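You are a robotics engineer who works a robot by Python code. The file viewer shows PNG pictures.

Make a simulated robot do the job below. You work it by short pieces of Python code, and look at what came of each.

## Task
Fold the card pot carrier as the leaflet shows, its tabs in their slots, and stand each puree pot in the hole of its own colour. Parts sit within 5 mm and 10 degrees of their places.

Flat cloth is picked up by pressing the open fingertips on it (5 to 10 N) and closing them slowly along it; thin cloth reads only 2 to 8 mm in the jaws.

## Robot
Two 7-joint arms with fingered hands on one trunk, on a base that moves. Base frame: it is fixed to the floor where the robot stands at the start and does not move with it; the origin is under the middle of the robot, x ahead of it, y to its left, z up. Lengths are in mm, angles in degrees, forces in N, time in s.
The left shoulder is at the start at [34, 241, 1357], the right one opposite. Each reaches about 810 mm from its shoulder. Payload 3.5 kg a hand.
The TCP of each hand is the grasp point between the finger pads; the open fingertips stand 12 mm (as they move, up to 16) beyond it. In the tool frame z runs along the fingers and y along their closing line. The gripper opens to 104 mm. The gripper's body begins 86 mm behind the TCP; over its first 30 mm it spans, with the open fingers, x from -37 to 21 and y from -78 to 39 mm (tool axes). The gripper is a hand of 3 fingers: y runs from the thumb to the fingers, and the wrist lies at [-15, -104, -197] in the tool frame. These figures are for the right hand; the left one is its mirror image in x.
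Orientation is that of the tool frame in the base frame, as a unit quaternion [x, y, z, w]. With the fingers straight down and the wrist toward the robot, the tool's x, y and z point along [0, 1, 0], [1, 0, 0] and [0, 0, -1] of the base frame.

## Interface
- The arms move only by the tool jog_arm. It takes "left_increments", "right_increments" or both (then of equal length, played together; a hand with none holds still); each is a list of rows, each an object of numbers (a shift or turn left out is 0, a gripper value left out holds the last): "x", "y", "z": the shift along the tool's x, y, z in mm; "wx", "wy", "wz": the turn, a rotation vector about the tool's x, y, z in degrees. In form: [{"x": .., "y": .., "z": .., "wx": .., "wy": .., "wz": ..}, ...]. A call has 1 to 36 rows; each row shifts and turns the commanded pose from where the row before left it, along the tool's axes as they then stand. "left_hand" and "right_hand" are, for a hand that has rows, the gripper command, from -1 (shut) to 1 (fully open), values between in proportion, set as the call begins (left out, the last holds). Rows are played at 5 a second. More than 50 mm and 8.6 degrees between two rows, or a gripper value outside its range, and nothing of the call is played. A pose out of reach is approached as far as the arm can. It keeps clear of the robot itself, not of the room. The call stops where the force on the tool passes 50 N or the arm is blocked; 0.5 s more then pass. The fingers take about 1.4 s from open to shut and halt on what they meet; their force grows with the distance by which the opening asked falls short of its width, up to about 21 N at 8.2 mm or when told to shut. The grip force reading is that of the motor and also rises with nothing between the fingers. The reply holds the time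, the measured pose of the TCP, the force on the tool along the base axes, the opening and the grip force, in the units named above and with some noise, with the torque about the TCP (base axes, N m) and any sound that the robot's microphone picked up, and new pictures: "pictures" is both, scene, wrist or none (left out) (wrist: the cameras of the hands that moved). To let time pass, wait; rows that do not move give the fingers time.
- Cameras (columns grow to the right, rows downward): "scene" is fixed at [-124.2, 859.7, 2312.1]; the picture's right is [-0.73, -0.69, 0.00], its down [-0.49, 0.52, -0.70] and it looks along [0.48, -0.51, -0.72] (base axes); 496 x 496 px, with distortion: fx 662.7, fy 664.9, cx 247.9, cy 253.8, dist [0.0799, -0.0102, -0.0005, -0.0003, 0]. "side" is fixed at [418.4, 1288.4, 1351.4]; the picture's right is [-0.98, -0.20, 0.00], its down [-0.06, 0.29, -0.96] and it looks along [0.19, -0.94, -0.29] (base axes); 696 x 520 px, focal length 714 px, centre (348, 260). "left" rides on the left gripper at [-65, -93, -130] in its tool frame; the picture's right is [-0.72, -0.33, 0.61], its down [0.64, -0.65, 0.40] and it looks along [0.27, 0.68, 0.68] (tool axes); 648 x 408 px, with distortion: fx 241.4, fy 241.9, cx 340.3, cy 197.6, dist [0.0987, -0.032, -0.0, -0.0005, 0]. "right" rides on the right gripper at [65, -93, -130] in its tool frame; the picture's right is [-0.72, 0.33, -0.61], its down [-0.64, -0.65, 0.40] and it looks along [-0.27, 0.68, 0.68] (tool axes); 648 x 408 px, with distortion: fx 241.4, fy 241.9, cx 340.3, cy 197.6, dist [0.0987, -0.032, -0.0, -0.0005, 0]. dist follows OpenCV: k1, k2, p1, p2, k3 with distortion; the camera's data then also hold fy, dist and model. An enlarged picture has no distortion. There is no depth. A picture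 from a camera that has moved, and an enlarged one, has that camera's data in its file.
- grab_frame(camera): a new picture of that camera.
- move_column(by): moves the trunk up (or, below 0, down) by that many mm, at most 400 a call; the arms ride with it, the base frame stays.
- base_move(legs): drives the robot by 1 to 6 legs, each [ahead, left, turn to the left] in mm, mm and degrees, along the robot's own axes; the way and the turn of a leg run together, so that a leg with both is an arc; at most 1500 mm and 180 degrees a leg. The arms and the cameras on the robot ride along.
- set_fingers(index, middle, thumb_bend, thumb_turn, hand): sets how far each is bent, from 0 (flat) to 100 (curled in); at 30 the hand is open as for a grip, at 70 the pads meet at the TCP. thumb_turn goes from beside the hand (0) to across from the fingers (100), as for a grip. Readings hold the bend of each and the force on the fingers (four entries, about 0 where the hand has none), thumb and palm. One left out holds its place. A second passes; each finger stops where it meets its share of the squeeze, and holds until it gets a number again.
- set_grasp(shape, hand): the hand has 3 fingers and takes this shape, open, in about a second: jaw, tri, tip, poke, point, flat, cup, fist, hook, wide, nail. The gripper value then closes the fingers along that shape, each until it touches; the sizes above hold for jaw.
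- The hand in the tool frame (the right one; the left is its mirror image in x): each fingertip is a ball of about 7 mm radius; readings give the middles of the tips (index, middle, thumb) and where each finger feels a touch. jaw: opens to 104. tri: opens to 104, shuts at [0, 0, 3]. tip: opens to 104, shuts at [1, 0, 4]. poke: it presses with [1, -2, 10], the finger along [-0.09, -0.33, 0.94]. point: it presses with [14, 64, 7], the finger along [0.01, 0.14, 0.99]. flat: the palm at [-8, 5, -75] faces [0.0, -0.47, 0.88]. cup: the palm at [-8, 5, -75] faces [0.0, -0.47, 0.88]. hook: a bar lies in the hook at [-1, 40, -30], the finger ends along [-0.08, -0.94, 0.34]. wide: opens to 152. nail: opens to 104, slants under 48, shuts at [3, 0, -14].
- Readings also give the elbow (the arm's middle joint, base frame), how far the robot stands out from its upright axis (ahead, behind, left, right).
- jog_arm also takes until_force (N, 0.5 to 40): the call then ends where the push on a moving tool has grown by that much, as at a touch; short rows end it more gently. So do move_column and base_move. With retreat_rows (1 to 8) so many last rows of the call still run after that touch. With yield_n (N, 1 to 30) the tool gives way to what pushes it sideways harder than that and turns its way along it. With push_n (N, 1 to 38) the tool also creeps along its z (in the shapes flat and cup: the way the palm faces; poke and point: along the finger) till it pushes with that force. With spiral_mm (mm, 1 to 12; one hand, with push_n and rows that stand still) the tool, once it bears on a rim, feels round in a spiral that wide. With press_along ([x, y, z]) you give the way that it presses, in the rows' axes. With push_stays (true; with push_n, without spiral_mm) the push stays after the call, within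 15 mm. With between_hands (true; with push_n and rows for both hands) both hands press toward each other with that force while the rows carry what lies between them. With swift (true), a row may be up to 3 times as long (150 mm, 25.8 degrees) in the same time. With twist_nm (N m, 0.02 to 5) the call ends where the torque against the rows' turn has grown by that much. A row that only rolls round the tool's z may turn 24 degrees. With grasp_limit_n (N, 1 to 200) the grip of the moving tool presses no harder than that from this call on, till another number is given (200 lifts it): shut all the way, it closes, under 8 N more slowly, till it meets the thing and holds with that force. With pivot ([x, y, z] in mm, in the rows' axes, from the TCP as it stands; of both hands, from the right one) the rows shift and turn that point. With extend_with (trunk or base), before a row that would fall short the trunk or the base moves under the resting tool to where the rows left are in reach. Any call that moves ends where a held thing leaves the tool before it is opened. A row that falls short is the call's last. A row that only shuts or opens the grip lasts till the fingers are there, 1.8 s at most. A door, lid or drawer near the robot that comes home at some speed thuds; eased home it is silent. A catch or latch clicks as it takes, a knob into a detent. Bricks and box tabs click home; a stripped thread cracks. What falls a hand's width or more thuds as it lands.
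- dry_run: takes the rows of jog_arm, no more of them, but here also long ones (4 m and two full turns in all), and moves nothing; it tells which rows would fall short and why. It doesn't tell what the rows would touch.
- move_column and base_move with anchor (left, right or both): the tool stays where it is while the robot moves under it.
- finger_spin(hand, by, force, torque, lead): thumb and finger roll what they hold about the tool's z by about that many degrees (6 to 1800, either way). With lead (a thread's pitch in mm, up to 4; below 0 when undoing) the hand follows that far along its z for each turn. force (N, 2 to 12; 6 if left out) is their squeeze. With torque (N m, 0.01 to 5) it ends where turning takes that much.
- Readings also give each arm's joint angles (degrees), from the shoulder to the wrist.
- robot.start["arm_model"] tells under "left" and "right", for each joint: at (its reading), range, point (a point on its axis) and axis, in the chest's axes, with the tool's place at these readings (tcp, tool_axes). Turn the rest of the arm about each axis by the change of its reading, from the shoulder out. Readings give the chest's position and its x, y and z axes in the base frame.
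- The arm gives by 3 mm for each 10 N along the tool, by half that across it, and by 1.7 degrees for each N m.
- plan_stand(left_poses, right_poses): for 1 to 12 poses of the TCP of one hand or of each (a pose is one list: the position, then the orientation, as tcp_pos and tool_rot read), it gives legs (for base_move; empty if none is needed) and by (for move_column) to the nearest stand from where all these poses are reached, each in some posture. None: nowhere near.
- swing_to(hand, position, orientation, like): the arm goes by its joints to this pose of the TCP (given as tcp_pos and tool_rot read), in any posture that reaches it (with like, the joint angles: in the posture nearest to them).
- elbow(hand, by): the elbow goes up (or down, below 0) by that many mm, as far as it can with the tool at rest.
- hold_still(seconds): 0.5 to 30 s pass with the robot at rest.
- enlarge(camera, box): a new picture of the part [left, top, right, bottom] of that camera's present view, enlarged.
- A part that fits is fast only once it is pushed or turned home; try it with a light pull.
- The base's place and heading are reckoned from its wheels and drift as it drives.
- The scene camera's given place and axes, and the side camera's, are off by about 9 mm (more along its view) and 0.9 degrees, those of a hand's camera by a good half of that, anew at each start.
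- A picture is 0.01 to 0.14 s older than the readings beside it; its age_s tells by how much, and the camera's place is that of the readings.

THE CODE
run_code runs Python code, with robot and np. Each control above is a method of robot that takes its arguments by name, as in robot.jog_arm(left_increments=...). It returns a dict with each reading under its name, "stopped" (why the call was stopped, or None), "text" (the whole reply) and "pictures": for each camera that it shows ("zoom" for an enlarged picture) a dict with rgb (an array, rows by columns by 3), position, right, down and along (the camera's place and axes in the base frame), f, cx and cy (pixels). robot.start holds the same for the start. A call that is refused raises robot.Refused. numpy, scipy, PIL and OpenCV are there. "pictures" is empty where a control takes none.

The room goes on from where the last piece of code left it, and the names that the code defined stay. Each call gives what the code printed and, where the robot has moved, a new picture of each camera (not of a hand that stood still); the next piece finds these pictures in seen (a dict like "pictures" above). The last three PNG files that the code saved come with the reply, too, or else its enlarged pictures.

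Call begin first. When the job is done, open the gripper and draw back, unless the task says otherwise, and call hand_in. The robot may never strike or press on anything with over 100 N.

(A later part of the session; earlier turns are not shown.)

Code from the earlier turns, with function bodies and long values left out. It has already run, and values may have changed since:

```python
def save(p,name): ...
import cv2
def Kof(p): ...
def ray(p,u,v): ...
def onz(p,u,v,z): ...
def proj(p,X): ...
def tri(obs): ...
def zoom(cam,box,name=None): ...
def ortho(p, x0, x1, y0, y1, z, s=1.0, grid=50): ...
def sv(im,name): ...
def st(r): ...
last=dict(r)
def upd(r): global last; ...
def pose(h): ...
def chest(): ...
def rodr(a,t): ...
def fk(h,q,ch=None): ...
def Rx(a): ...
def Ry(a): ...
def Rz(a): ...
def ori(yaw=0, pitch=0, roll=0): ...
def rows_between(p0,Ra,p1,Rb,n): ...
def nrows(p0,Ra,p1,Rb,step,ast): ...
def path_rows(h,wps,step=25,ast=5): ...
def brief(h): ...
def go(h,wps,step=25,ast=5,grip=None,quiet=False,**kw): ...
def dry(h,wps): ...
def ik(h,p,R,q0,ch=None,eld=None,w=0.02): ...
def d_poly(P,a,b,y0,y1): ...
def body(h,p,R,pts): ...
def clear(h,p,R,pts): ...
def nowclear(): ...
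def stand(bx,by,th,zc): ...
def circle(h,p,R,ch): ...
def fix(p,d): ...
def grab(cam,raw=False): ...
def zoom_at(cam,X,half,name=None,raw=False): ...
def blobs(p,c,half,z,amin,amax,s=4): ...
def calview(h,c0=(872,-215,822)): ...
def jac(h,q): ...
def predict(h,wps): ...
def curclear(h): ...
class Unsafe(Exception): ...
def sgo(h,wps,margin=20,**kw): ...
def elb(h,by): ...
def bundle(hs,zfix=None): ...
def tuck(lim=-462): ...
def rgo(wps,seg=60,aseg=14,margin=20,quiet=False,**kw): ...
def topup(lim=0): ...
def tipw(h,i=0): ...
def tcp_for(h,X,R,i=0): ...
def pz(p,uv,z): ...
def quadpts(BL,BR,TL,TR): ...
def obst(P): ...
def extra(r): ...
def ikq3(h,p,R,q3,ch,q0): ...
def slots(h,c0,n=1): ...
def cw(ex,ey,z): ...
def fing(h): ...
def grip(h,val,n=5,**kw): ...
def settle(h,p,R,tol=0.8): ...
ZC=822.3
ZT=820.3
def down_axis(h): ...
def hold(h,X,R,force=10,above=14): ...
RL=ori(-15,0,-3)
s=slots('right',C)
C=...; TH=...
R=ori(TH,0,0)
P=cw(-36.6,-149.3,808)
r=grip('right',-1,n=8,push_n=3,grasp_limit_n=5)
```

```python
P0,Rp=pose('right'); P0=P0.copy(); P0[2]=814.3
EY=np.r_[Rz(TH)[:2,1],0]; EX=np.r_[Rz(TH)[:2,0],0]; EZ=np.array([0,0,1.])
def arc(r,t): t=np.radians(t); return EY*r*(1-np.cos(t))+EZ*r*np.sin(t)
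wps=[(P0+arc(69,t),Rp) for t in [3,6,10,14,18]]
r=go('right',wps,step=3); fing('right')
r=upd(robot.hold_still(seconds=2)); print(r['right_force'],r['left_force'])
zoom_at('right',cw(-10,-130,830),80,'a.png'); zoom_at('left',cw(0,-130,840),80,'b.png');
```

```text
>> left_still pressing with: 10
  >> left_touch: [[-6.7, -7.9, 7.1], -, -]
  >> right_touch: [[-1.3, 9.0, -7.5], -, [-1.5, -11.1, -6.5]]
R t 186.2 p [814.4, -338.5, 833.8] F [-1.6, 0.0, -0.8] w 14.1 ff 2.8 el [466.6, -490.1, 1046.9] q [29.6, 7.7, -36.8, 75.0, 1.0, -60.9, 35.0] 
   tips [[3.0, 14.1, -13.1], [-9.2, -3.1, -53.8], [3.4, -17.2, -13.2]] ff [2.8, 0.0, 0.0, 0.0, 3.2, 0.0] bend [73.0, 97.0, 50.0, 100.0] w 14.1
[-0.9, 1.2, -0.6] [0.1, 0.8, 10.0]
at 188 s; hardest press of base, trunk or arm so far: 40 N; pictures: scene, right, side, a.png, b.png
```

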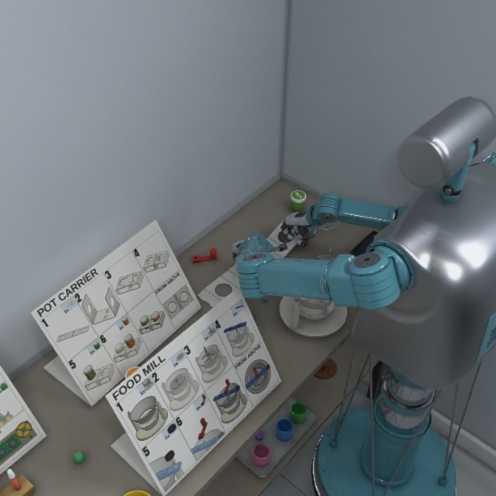

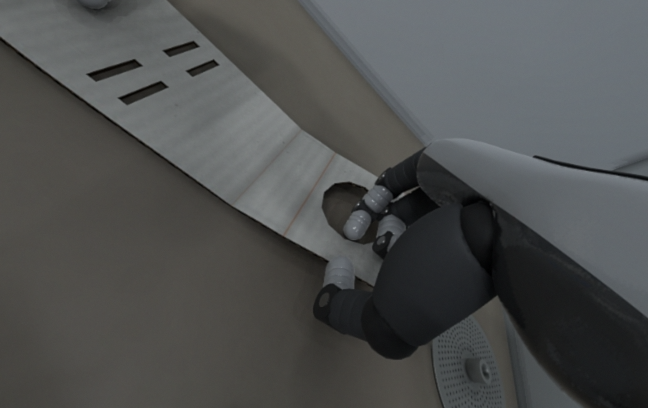

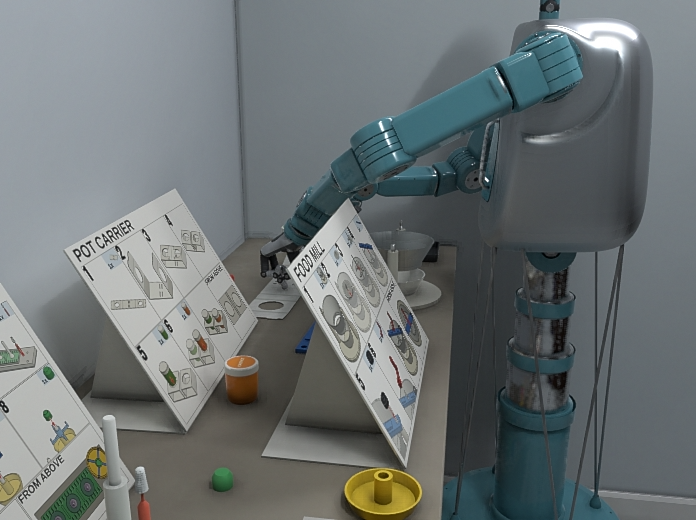

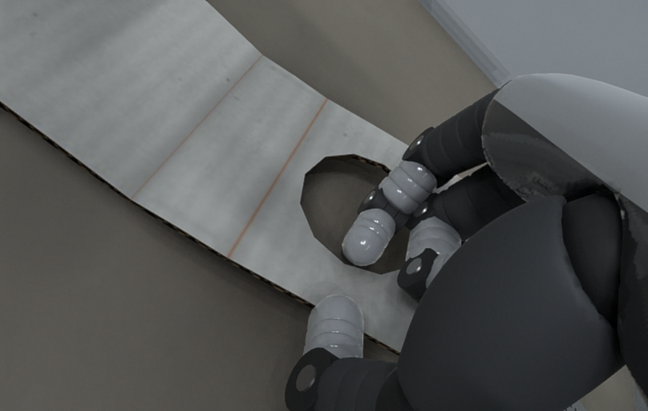

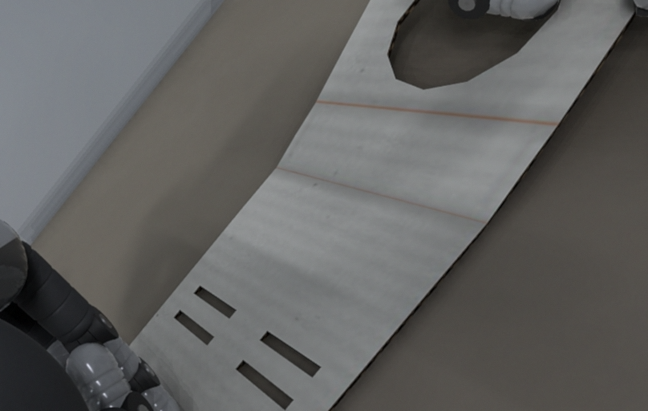

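```python
def cplane(p,u,v,ex):
    o,r_=ray(p,u,v); X0=cw(ex,0,ZC); t=((X0-o)@EX)/(r_@EX); X=o+t*r_-X0
    return np.round([X@EY,X[2]],1)
H1,LW,LT,LF,TAB=77.5,34.0,69.5,33.0,2.5
def chain(side,th):
    pts=[np.array([H1,0.])]; a=0
    for L,t in zip([LW,LT,LF],th):
        a+=np.radians(t); pts.append(pts[-1]+L*np.array([np.cos(a),np.sin(a)]))
    pts=np.array(pts); pts[:,0]*=side; return pts
def wire(p,thR=(0,0,0),thL=(0,0,0)):
    im=np.ascontiguousarray(p['rgb']).astype(np.uint8).copy()
    def ln(A,B,c):
        uv=proj(p,[A+(B-A)*t for t in np.linspace(0,1,8)])
        if np.abs(uv).max()<5000: cv2.polylines(im,[np.round(uv*8).astype(np.int32)],False,c,1,cv2.LINE_AA,3)
    for side,th in [(-1,thR),(1,thL)]:
        ch=chain(side,th); W=[46.25,46.25,46.25,43.3]
        for i in range(4):
            ln(cw(-W[i],ch[i,0],ZC+ch[i,1]),cw(W[i],ch[i,0],ZC+ch[i,1]),(0,255,255))
            for sg in(-1,1):
                A=cw(sg*W[i],ch[i,0],ZC+ch[i,1]); B=cw(sg*W[i-1],ch[i-1,0],ZC+ch[i-1,1]) if i else cw(sg*46.25,0,ZC)
                ln(A,B,(255,0,255))
        for sg in(-1,1): ln(cw(sg*9,side*7.35,ZC),cw(sg*35,side*7.35,ZC),(255,255,0))
    return im
PIV=P0-Rp@np.array([0,0,8.])*-1*-1
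PIV=P0+Rp@np.array([0,0,-7.5])
wps=[]
for t in [24,30,36,42,48,52]:
    R=ori(TH,0,-(t-18)*0.3); wps.append((PIV+arc(69,t)-R@np.array([0,0,-7.5]),R))
r=go('right',wps,step=3); fing('right')
r=upd(robot.hold_still(seconds=2)); print(r['right_force'],r['left_force'])
a=zoom_at('right',cw(-10,-110,860),80); b=zoom_at('left',cw(0,-110,850),80)
sv(wire(a,(50,0,0)),'a.png'); sv(wire(b,(50,0,0)),'b.png')
```

```text
>> left_still pressing with: 10
  >> left_touch: [[-6.6, -7.8, 7.5], -, -]
  >> stopped in row 15 (right hand): the held thing left the tool; the commanded pose is now the measured one
R t 191.6 p [813.1, -324.7, 861.2] F [0.3, -0.2, -0.3] w 4.5 ff 0.1 el [475.2, -472.2, 1050.7] q [31.8, 4.4, -39.9, 77.5, -6.4, -70.7, 36.2] STOP:stopped in row 15 (right hand): the held thing left the tool; the commanded pose is now the measured one
   tips [[3.8, 6.5, -13.2], [-8.9, -4.1, -47.0], [2.4, -11.2, -14.6]] ff [0.0, 0.0, 0.1, 0.0, 0.0, 0.1] bend [75.0, 93.0, 50.0, 100.0] w 4.5
[0.6, 0.9, -0.2] [2.3, 0.2, 11.0]
at 194 s; hardest press of base, trunk or arm so far: 40 N; pictures: scene, right, side, a.png, b.png
```

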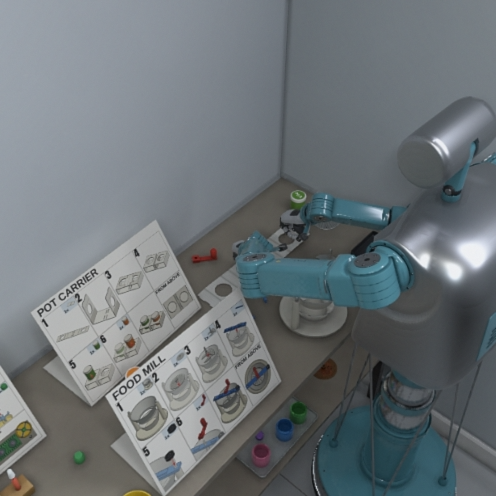

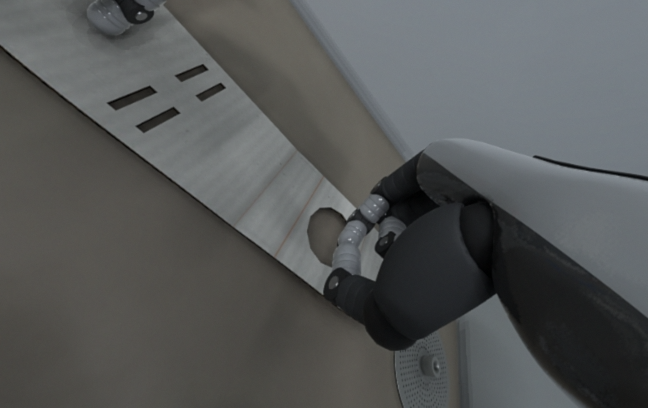

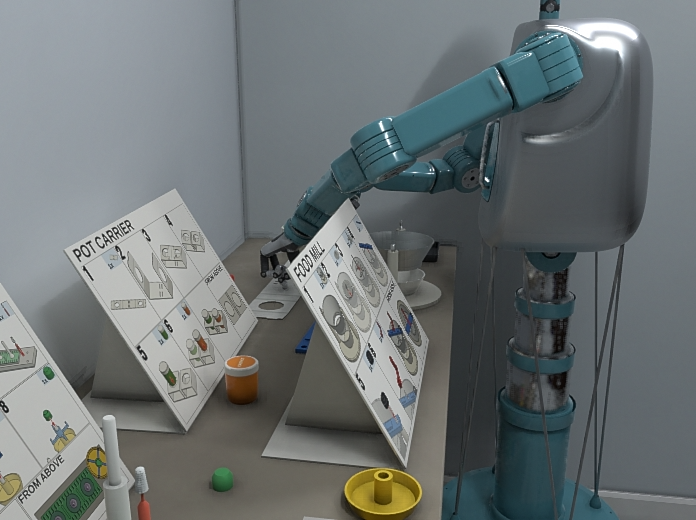

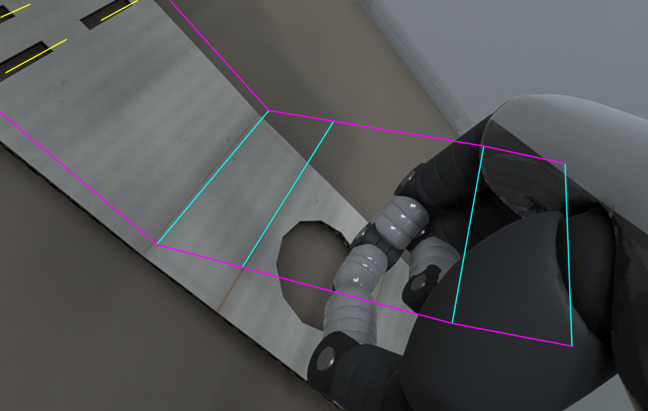

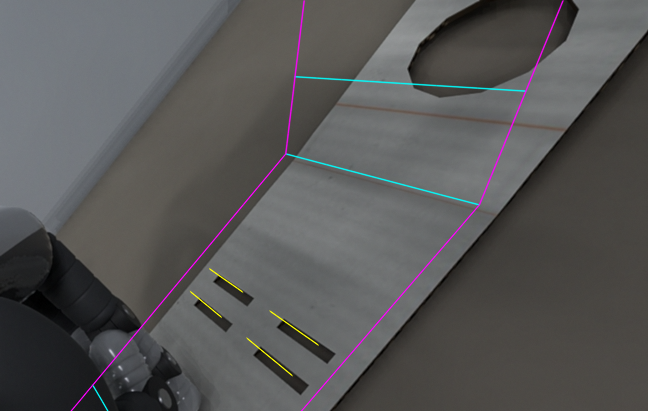

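```python
brief('left'); fing('left')
rgo([([815,-345,900],ori(TH,0,0))]); tuck()
s=slots('right',C); print(s,slots('left',C))
C,TH=s; EY=np.r_[Rz(TH)[:2,1],0]; EX=np.r_[Rz(TH)[:2,0],0]
a=zoom_at('right',cw(-10,-150,822),70); b=zoom_at('left',cw(0,-130,822),70)
sv(wire(a),'a.png'); sv(wire(b),'b.png'); zoom('side',[250,230,330,300],'c.png');
```

```text
L t 193.6 p [852.6, -147.3, 830.0] F [2.3, 0.2, 11.0] w 0.2 ff 0.1 el [593.6, 76.0, 1170.9] q [67.4, 18.0, -103.9, 62.7, 37.8, -33.9, 66.7] 
   tips [[-3.8, -9.4, -1.0], [9.1, -4.0, -47.1], [-5.5, -3.8, -41.0]] ff [10.9, 0.0, 0.1, 0.0, 0.0, 0.0] bend [74.0, 93.0, 100.0, 100.0] w 0.2
  >> left_still pressing with: 10
  >> left_touch: [[-7.4, -7.8, 6.8], -, -]
R t 195.7 p [815.1, -345.1, 900.6] F [-0.7, -0.5, 0.5] w 0.0 ff 5.1 el [475.4, -500.2, 1050.8] q [31.4, 10.0, -35.0, 87.1, 4.2, -73.0, 32.8] 
    {'millleaf': 345, 'potleaf': 361, 'mill': 67, 'wallR': 28, 'wallB': 222}
(array([ 842.9, -189.5]), np.float64(1.2712415734151037)) (array([ 843. , -189.2]), np.float64(0.9729719832017126))
at 197 s; hardest press of base, trunk or arm so far: 40 N; pictures: scene, right, side, a.png, b.png, c.png
```

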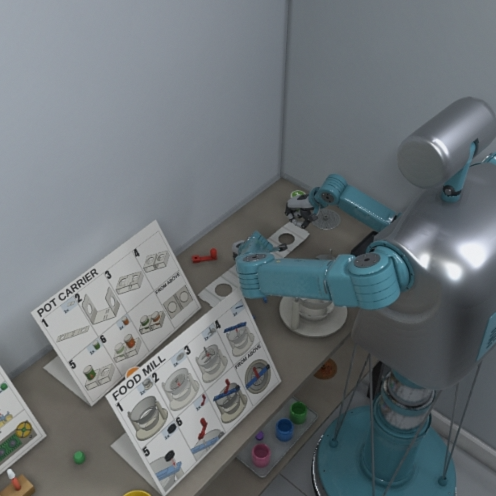

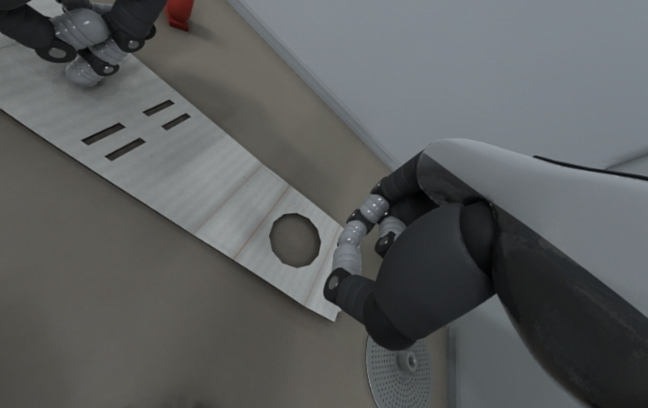

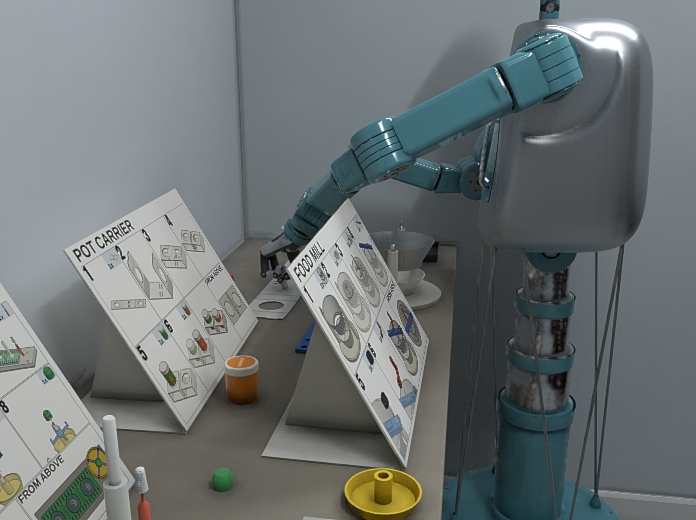

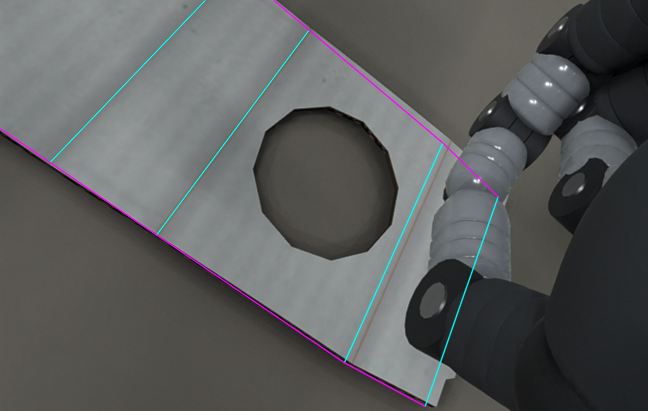

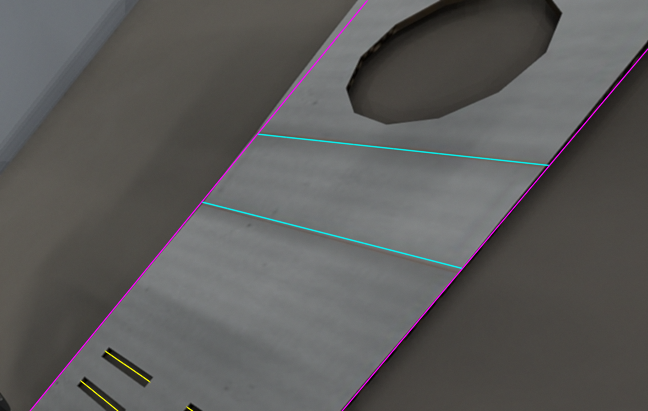

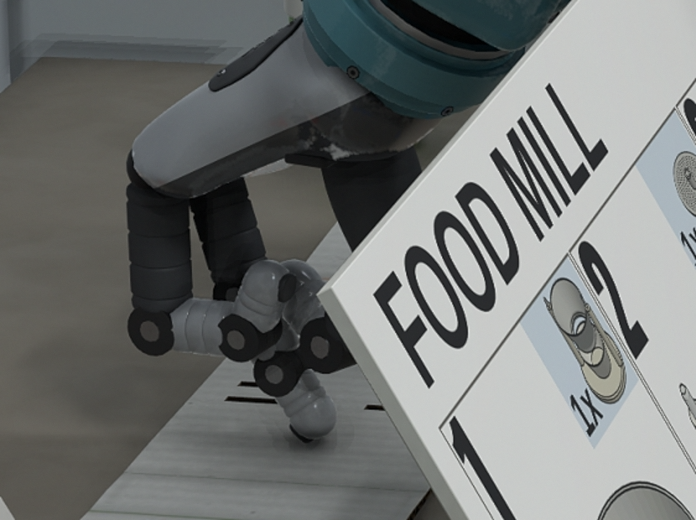

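```python
print('h3 near',cplane(a,352,365,-46.25),'h3 far',cplane(a,449,145,46.25),'end near',cplane(a,437,405,-43.3))
p,R=pose('left')
sgo('left',[(p+[0,0,45],R)],step=8)
r=upd(robot.set_grasp(shape='jaw',hand='left')); 
grip('left',-1,n=6,grasp_limit_n=15)
r=upd(robot.set_grasp(shape='tip',hand='right')); fing('right')
rgo([([835,-375,880],ori(TH,0,0))]); tuck()
grip('right',1,n=3)
s=slots('left',C); print(s)
a=zoom_at('right',cw(0,-195,825),60); sv(wire(a),'a.png')
```

```text
h3 near [-183.     1.9] h3 far [-183.4    1.5] end near [-214.2    6.4]
L t 198.2 p [849.3, -146.9, 869.7] F [0.6, -1.0, 0.1] w 0.2 ff 0.1 el [596.0, 100.2, 1192.1] q [71.2, 22.2, -102.1, 72.2, 38.9, -39.9, 66.7] 
   elbow forecast [ 600.1   98.6 1195.8] min clear millleaf 32
  >> left_mean force: [-0.04, 0.03, -0.01]
  >> right_mean force: [0.12, 0.0, 0.06]
L t 203.7 p [849.4, -146.9, 869.5] F [-0.2, -0.9, 0.0] w 0.0 ff 15.0 el [594.6, 98.8, 1191.1] q [71.1, 22.2, -102.1, 72.1, 39.0, -39.8, 66.6] 
   tips [[-9.8, 0.9, 3.5], [11.2, 1.2, 3.2], [1.9, -2.1, 2.1]] ff [0.0, 0.1, 0.0, 0.0, 0.0, 0.0] bend [71.0, 72.0, 71.0, 100.0] w 0.0
   tips [[-0.2, 55.0, 3.0], [-9.0, -4.0, -48.6], [1.2, -57.1, 2.3]] ff [0.0, 0.0, 0.1, 0.1, 0.1, 0.0] bend [32.0, 94.0, 33.0, 97.0] w 95.5
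R t 205.6 p [835.2, -375.2, 878.7] F [-0.4, 0.0, 0.1] w 94.3 ff 0.2 el [467.5, -472.5, 1041.7] q [28.9, 4.0, -21.1, 80.1, 1.5, -67.5, 18.5] 
    {'millleaf': 383, 'potleaf': 376, 'mill': 86, 'wallR': 55, 'wallB': 202}
  >> left_mean force: [0.12, 0.0, -0.42]
  >> right_mean force: [-0.1, -0.01, 0.04]
R t 206.8 p [835.0, -375.5, 878.6] F [0.3, 0.1, 0.0] w 94.3 ff 0.1 el [464.8, -474.6, 1043.6] q [28.8, 4.0, -21.1, 80.1, 1.5, -67.4, 18.4] 
   tips [[0.2, 53.2, 3.8], [-7.9, -4.3, -46.9], [-0.1, -60.2, 0.8]] ff [0.0, 0.0, 0.1, 0.0, 0.0, 0.1] bend [33.0, 93.0, 34.0, 97.0] w 94.3
(array([ 844.4, -189. ]), np.float64(0.9039798866032314))
at 207 s; hardest press of base, trunk or arm so far: 40 N; pictures: scene, right, left, side, a.png
```

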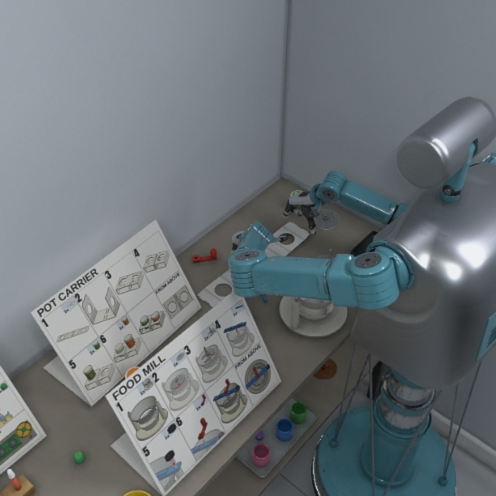

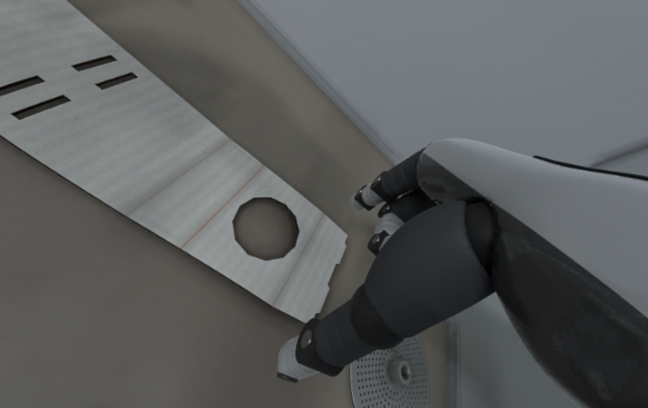

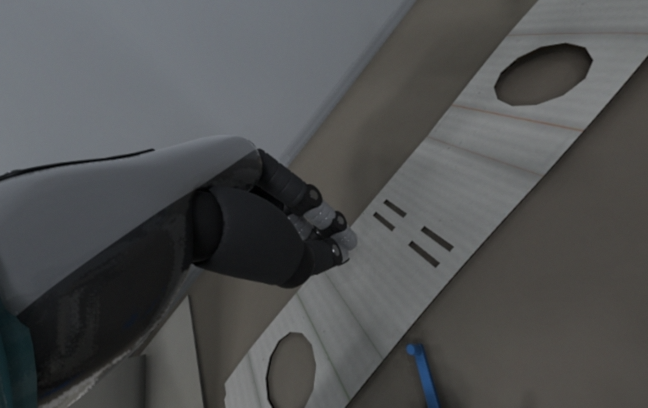

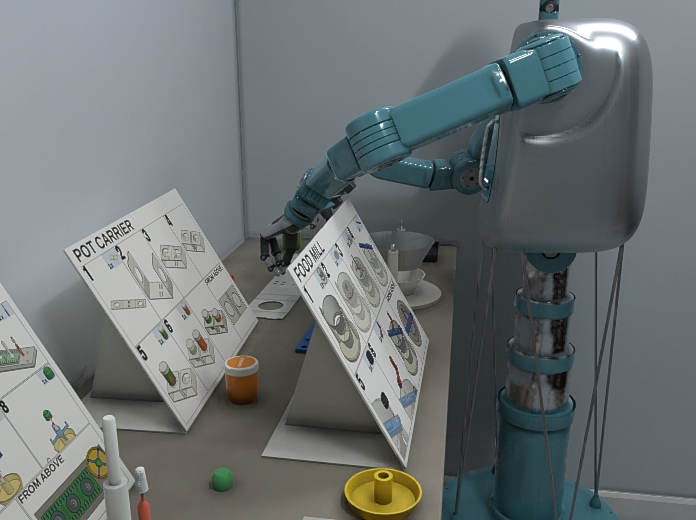

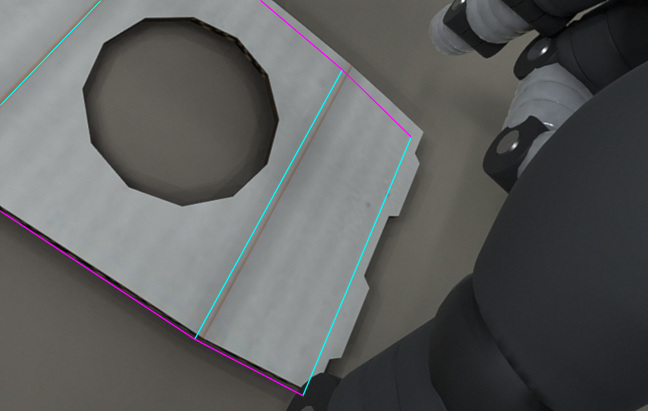

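```python
def setC(s):
    global C,TH,EX,EY
    C,TH=np.array(s[0],float),float(s[1]); EY=np.r_[Rz(TH)[:2,1],0]; EX=np.r_[Rz(TH)[:2,0],0]
setC(((843.7,-189.2),1.05))
print('h3',cplane(a,203,337,-46.25),cplane(a,349,68,46.25),'end',cplane(a,301,387,-43.3),cplane(a,423,131,43.3))
def mid(h):
    t=np.array(last[h+'_fingertips']); return (t[0]+t[2])/2
def pinchpt(h):
    p,R=pose(h); return p+R@mid(h)
def incard(X): d=np.array(X)-cw(0,0,ZC); return np.round([d@EX,d@EY,d[2]],1)
R=ori(TH,1.3,3)
P=cw(0,-206,ZT+8+8)-R@mid('right')
rgo([(P+[0,0,20],R),(P,R)],step=8); tuck(); settle('right',P,R)
go('right',[(P-[0,0,14],R)],step=0.7,until_force=1.8); fing('right')
print(incard(tipw('right',0)),incard(tipw('right',2)))
a=zoom_at('right',cw(0,-200,825),65,'a.png')
```

```text
h3 [-181.7    4.2] [-182.1    2.7] end [-210.9    4.4] [-214.2    6.4]
R t 212.7 p [850.0, -395.3, 838.6] F [0.2, -0.1, 0.2] w 94.3 ff 0.0 el [475.5, -506.3, 1054.5] q [31.2, 9.8, -26.7, 69.6, 9.3, -54.1, 22.8] 
    {'millleaf': 417, 'potleaf': 388, 'mill': 103, 'wallR': 26, 'wallB': 189}
  >> right_touch: [-, -, [0.0, -59.7, 8.0]]
  >> stopped in row 16 (right hand): the force on the tool changed by as much as was asked; the commanded pose now lies on the row's line, as far along as the tool got
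R t 218.1 p [851.1, -395.7, 828.2] F [-0.3, -0.1, 1.6] w 93.4 ff 0.1 el [481.7, -510.4, 1057.9] q [32.4, 11.1, -30.4, 67.3, 10.4, -51.7, 25.0] STOP:stopped in row 16 (right hand): the force on the tool changed by as much as was asked; the commanded pose now lies on the row's line, as far along as the tool got
   tips [[0.2, 53.2, 3.8], [-7.9, -4.3, -46.9], [-0.1, -60.2, 0.8]] ff [0.0, 0.1, 0.0, 0.0, 0.8, 0.1] bend [33.0, 93.0, 35.0, 98.0] w 93.4
[  56.9 -206.     3.5] [ -56.5 -206.9    3.5]
at 218 s; hardest press of base, trunk or arm so far: 40 N; pictures: scene, right, side, a.png
```

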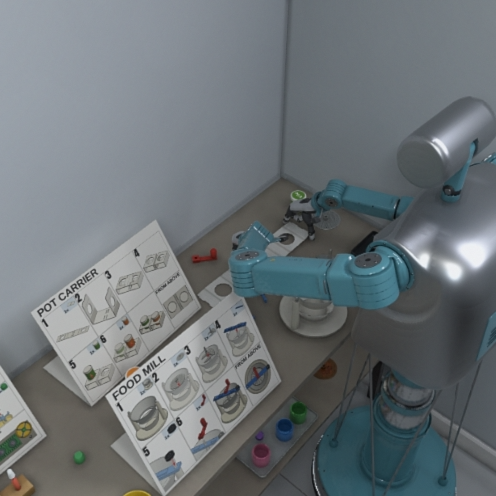

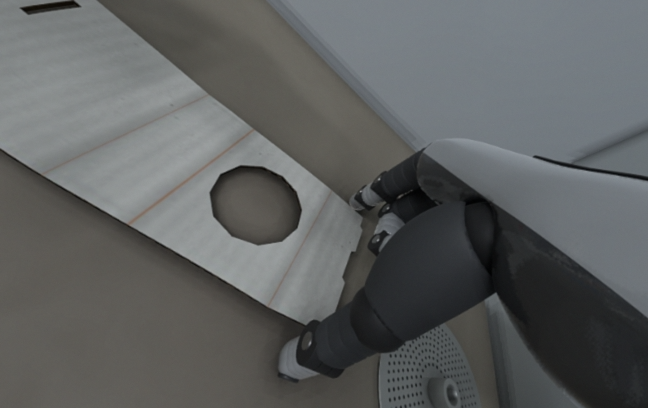

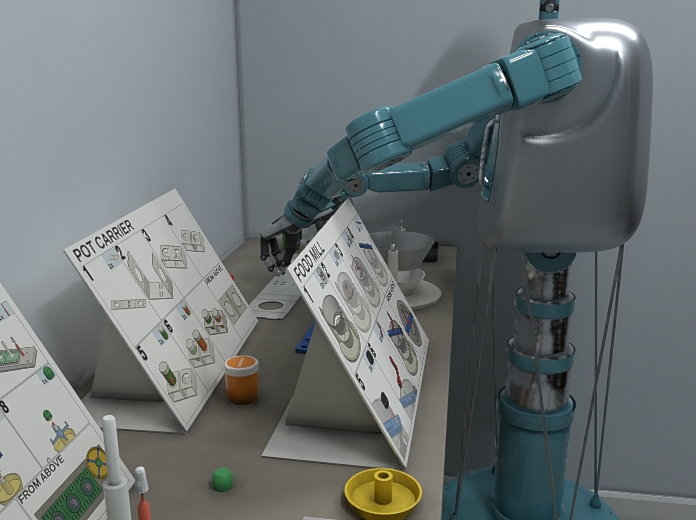

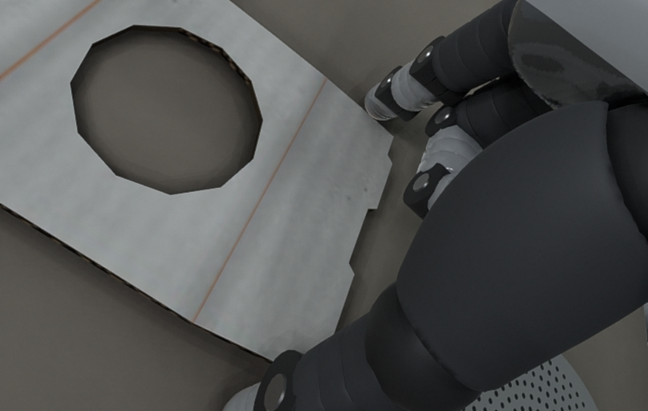

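```python
p,R=pose('right'); go('right',[(p+[0,0,1.0],R)],quiet=True)
r=upd(robot.elbow(hand='right',by=-40)); print(r['text'][-300:]); brief('right'); print(curclear('right'))
print(incard(tipw('right',0)),incard(tipw('right',2)))
grip('right',-1,n=6,grasp_limit_n=10)
print(incard(tipw('right',0)),incard(tipw('right',2)))
a=zoom_at('right',cw(0,-200,825),65,'a.png')
```

```text
>> right_touch: [-, -, [-1.9, -57.1, 8.8]]
 up): [-401.0, 353.0]
robot x, y, heading: [276.6, -218.5, -1.9]
stands out: [641.0, 240.0, 400.0, 337.0]
chest position: [301.0, -219.4, 1308.7]
chest axes: [[0.9977, -0.0323, -0.0604], [0.0323, 0.9995, 0.0], [0.0604, -0.002, 0.9982]]
hardest press of base, trunk or arm so far: 40 N
stops so far: 1
R t 221.4 p [850.9, -395.4, 829.3] F [0.5, 0.4, 0.5] w 93.3 ff 0.0 el [472.3, -496.3, 1051.0] q [30.7, 7.8, -24.2, 67.3, 7.8, -52.4, 20.0] 
{'millleaf': 418, 'potleaf': 386, 'mill': 103, 'wallR': 35, 'wallB': 189}
[  57.9 -205.9    5.2] [ -54.2 -206.2    3.7]
  >> left_mean force: [0.08, -0.07, 0.01]
  >> right_mean force: [-0.67, 0.1, 2.07]
  >> right_touch: [[1.4, 43.7, 2.0], -, [-1.3, -46.1, 3.4]]
R t 223.6 p [850.8, -394.9, 832.0] F [-0.3, 0.0, 3.1] w 86.0 ff 10.5 el [474.0, -492.1, 1052.0] q [30.9, 7.7, -24.1, 67.3, 7.5, -53.0, 20.5] 
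   tips [[-0.1, 48.1, 5.0], [-9.5, -3.2, -58.2], [0.3, -49.4, 3.4]] ff [8.3, 0.0, 0.0, 0.0, 10.8, 0.0] bend [38.0, 100.0, 38.0, 99.0] w 86.0
[  51.5 -205.9    5.7] [ -46.  -205.1    5.3]
at 224 s; hardest press of base, trunk or arm so far: 40 N; pictures: scene, right, side, a.png
```

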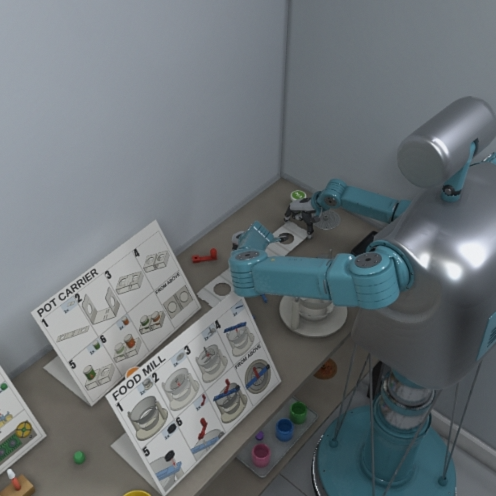

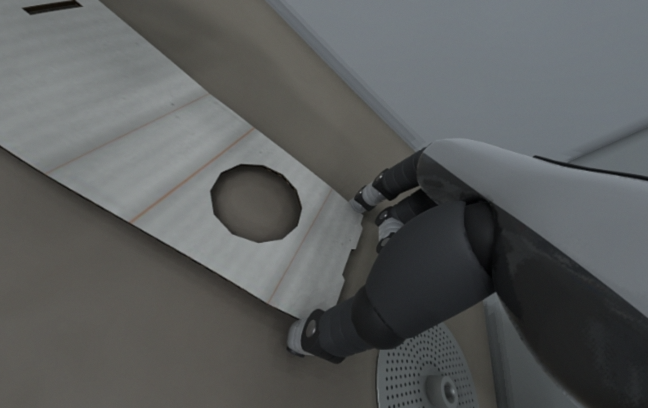

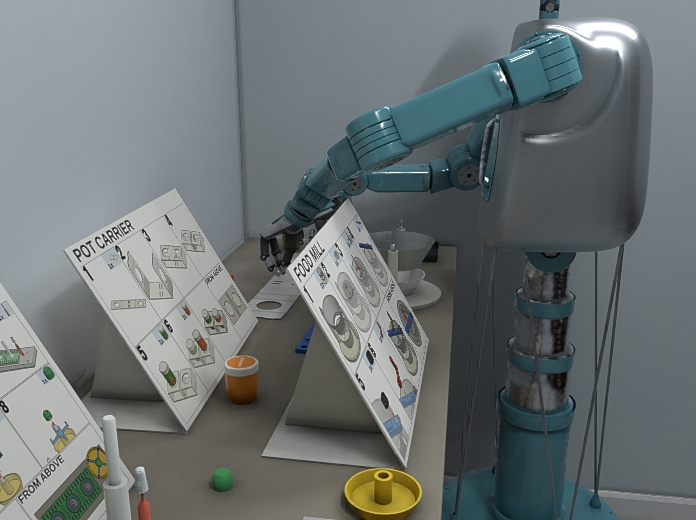

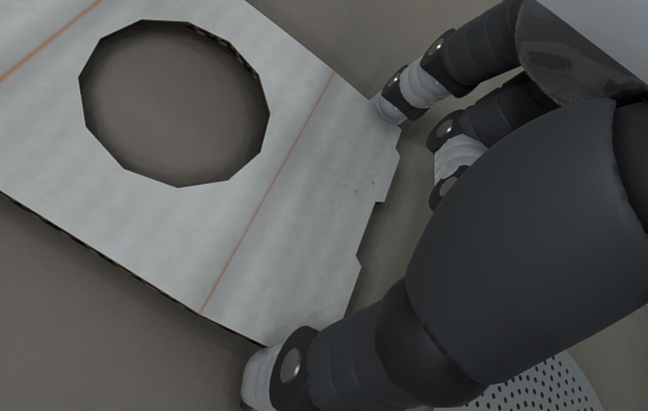

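```python
def hh(pl=None,pr=None):
    out=[]
    for h,pp in (('left',pl),('right',pr)):
        sx=1 if h=='right' else -1
        p,R=pose(h) if pp is None else (np.array(pp[0],float),pp[1])
        L=[(-15*sx,-104,-197,46),(-15*sx,-71,-153,42),(-10*sx,-45,-120,34),(-8*sx,-10,-100,30),(-3*sx,20,-80,25),(65*sx,-93,-130,24),(40*sx,-88,-140,14)]
        out.append((np.array([p+R@np.array(l[:3]) for l in L]),np.array([l[3] for l in L])))
    D=np.linalg.norm(out[0][0][:,None]-out[1][0][None],axis=2)-out[0][1][:,None]-out[1][1][None]
    return int(D.min()),np.unravel_index(D.argmin(),D.shape)
def pinch_to(h,X,R): return (np.array(X,float)-R@mid(h),R)
X0=pinchpt('right')
RR=ori(TH+0.8,1.0,15)
rgo([pinch_to('right',X0+[0,0,5],pose('right')[1]),pinch_to('right',X0+[0,0,5],RR)],step=3,ast=3); fing('right'); tuck()
s=slots('left',C); print(s); setC(s)
RL=ori(-35,8,-20)
tgt=cw(0,-93,ZC+9)
print(predict('left',[(tgt+[0,20,40],RL),(tgt,RL)]),hh(pl=(tgt,RL)),hh(pl=(tgt,RL),pr=pinch_to('right',cw(0,-163,ZC+20),RR)))
```

```text
>> right_touch: [[1.4, 43.5, 2.3], -, [-0.2, -44.7, 2.2]]
  >> right_touch: [[1.5, 44.0, 1.8], -, [-0.3, -43.7, 2.4]]
R t 226.9 p [851.2, -394.4, 836.5] F [-1.4, 0.0, 0.0] w 85.5 ff 10.0 el [473.5, -515.5, 1054.1] q [30.8, 11.9, -22.5, 66.6, 25.8, -48.5, 14.9] 
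    {'millleaf': 444, 'potleaf': 416, 'mill': 127, 'wallR': 13, 'wallB': 187}
   tips [[-0.1, 48.1, 5.0], [-9.1, -2.7, -59.1], [0.4, -49.9, 3.1]] ff [8.6, 0.0, 0.0, 0.1, 8.7, 0.0] bend [37.0, 100.0, 38.0, 99.0] w 85.5
(array([ 846.7, -188.8]), np.float64(0.9915147965604646))
({'millleaf': 34, 'potleaf': 168, 'mill': 34, 'wallR': 315, 'wallB': 176}, np.float64(0.02467506147047019), array([ 578.1,  -18.2, 1136.4]), array([ 59.2,  -0.3, -88.7,  30.9, 109.6, -18.8, -22.1])) (84, (np.int64(5), np.int64(5))) (45, (np.int64(5), np.int64(5)))
at 228 s; hardest press of base, trunk or arm so far: 40 N; pictures: scene, right, side, 290_zoom.png
```

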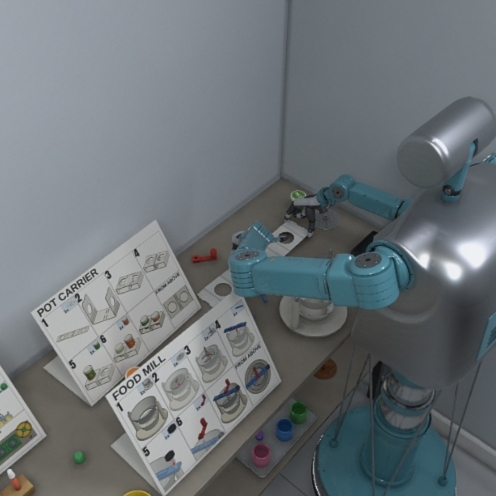

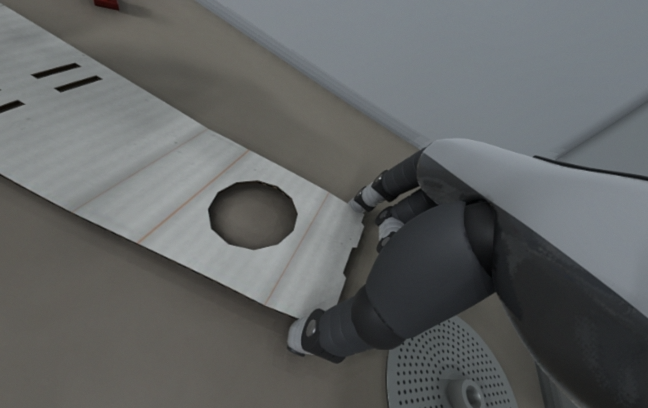

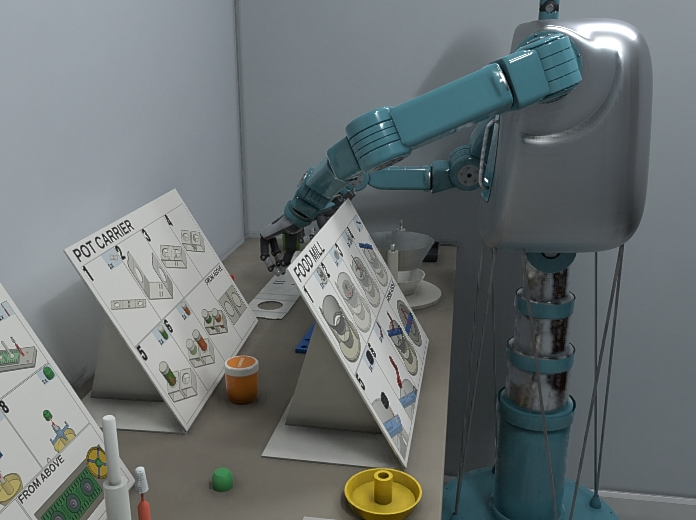

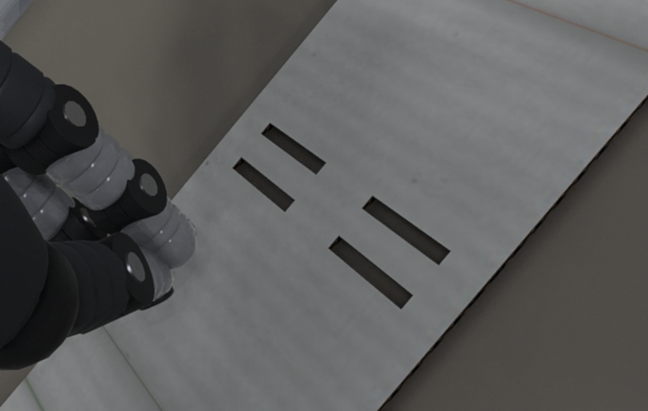

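```python
def lowtip(h,R):
    t=np.array(last[h+'_fingertips']); return int(np.argmin((t@R.T)[:,2]))
def hold(h,X,R,force=10,above=12,via=None):
    X=np.array(X,float); i=lowtip(h,R)
    P=tcp_for(h,X+[0,0,7.5+above],R,i)
    wp=([(via,R)] if via is not None else [])+[(P,R)]
    (sgo('left',wp,margin=12,step=15,ast=4) if h=='left' else rgo(wp))
    go(h,[(P-[0,0,above+8],R)],step=1.0,until_force=2.0,quiet=True)
    r=upd(robot.jog_arm(**{h+'_increments':[{}]*6},push_n=force,push_stays=True,press_along=down_axis(h))); extra(r); brief(h); fing(h); print('   tip',incard(tipw(h,i)),curclear(h))
RL=ori(-25,4,-14)
tgt=tcp_for('left',cw(0,-88,ZC+8),RL,lowtip('left',RL))
print(predict('left',[(tgt+[0,20,40],RL),(tgt,RL)]),hh(pl=(tgt,RL)),hh(pl=(tgt,RL),pr=pinch_to('right',cw(0,-163,ZC+20),RR)))
hold('left',cw(0,-88,ZC),RL,10,via=tgt+[0,20,45])
print(incard(pinchpt('right')))
a=zoom_at('right',cw(0,-150,825),85); sv(wire(a),'a.png')
```

```text
({'millleaf': 36, 'potleaf': 172, 'mill': 35, 'wallR': 287, 'wallB': 184}, np.float64(0.0013562443856500767), array([ 592.4,   -7.2, 1157. ]), array([  65.3,    1.7, -103.5,   46. ,   53.2,  -20.4,   52.8])) (48, (np.int64(5), np.int64(5))) (10, (np.int64(5), np.int64(5)))
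  >> right_touch: [[1.0, 43.3, 2.3], -, [-0.7, -44.5, 1.9]]
L t 230.5 p [842.9, -286.0, 848.1] F [0.5, -0.4, -0.7] w 0.0 ff 15.5 el [594.3, 2.9, 1159.3] q [65.5, 3.6, -100.5, 49.8, 50.4, -22.9, 53.7] 
   elbow forecast [ 596.     1.  1162.2] min clear mill 46
  >> right_touch: [[0.4, 43.3, 1.4], -, [1.3, -45.0, 2.9]]
  >> stopped in row 14 (left hand): the force on the tool changed by as much as was asked; the commanded pose now lies on the row's line, as far along as the tool got
  >> left_mean force: [0.54, 0.59, 6.79]
  >> left_still pressing with: 10
  >> left_touch: [-, [12.2, -3.1, 5.5], -]
  >> right_mean force: [0.03, -0.16, -0.37]
  >> right_touch: [[0.7, 43.0, 1.7], -, [0.5, -44.5, 2.9]]
L t 235.2 p [843.1, -287.0, 836.6] F [-0.1, 0.5, 9.1] w 0.0 ff 14.9 el [591.7, -11.1, 1157.3] q [64.2, 1.3, -101.2, 44.5, 54.1, -20.6, 49.5] 
   tips [[-9.8, 0.9, 3.5], [10.5, 0.8, 2.4], [0.4, -2.4, 2.0]] ff [0.0, 14.6, 0.0, 0.0, 0.0, 0.0] bend [71.0, 72.0, 71.0, 100.0] w 0.0
   tip [ -0.3 -89.9   9.5] {'millleaf': 64, 'potleaf': 239, 'mill': 39, 'wallR': 286, 'wallB': 187}
[  -1.4 -204.8   10. ]
at 235 s; hardest press of base, trunk or arm so far: 40 N; pictures: scene, left, side, a.png
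```

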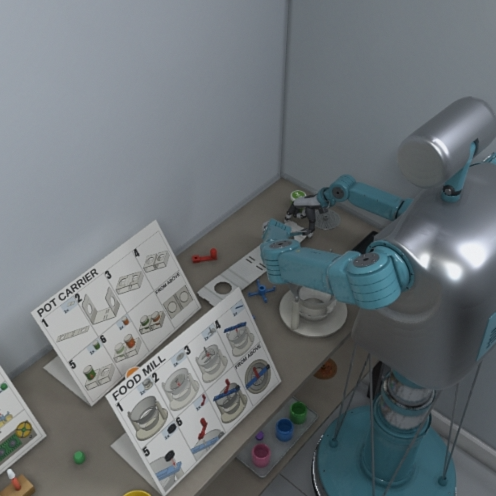

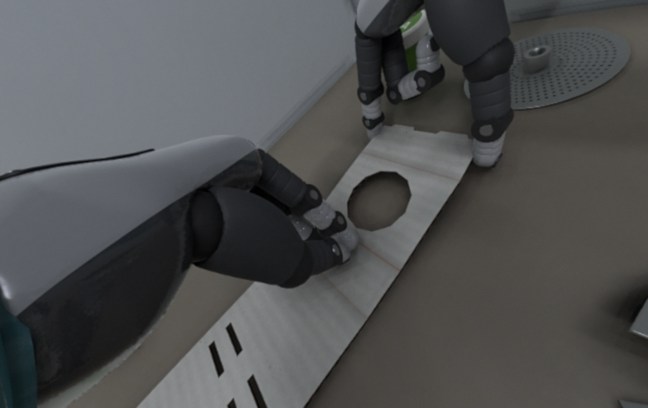

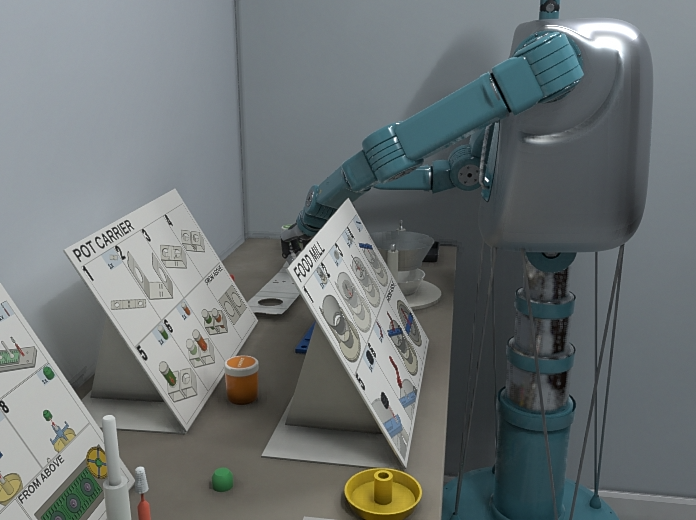

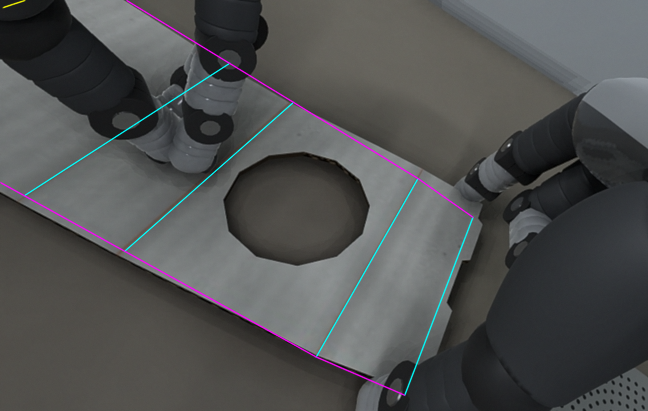

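```python
PV=np.array([0.6,-0.8,2.4])
def pv(h): p,R=pose(h); return p+R@PV
def pv_to(X,R): return (np.array(X,float)-R@PV,R)
def meanF(h,s=1.5):
    r=upd(robot.hold_still(seconds=s)); F=np.array(r[h+'_force']); print('   meanF card',np.round([F@EX,F@EY,F[2]],1),'other',r[('left' if h=='right' else 'right')+'_force'],'pv',incard(pv(h))); 
    for l in r['text'].split('\n'):
        if 'touch' in l or 'sound' in l or 'click' in l: print('   ',l)
x0=incard(pv('right')); print(x0)
ex0=x0[0]; rf=24.5
def flappt(ph,lift=1.5,ex=None): ph=np.radians(ph); return cw(ex0 if ex is None else ex,-181.3-rf*np.cos(ph),ZC-1+lift+rf*np.sin(ph))
wps=[pv_to(flappt(ph),RR) for ph in [35,45,55,65,75]]
r=sgo('right',wps,step=2,margin=5); fing('right'); meanF('right')
a=zoom_at('right',cw(0,-170,830),70); sv(wire(a,(0,0,75)),'a.png'); b=zoom_at('left',cw(0,-170,830),70); sv(wire(b,(0,0,75)),'b.png')
```

```text
[  -0.3 -204.8   11.8]
  >> left_still pressing with: 10
  >> left_touch: [-, [10.8, -2.9, 5.9], -]
  >> right_touch: [[-0.8, 42.7, 3.9], -, [-2.3, -44.8, 3.0]]
R t 238.6 p [851.1, -381.9, 850.0] F [0.1, -6.6, 1.4] w 86.2 ff 10.1 el [478.3, -518.8, 1054.9] q [31.7, 12.1, -25.0, 69.2, 24.7, -51.3, 18.6] 
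   elbow forecast [ 469.8 -496.3 1049.2] min clear wallR 13
   tips [[-1.1, 47.5, 5.2], [-9.4, -1.9, -58.8], [-1.0, -49.2, 1.7]] ff [9.0, 0.1, 0.0, 0.0, 9.2, 0.0] bend [37.0, 100.0, 39.0, 99.0] w 86.2
   meanF card [-0.4 -6.2  1.5] other [0.9, 2.7, 8.8] pv [   0.3 -191.    25.2]
    left_touch: [-, [11.3, -3.1, 5.5], -]
    right_touch: [[-1.2, 42.8, 3.9], -, [-0.8, -44.3, 3.6]]
at 240 s; hardest press of base, trunk or arm so far: 40 N; pictures: scene, right, side, a.png, b.png
```

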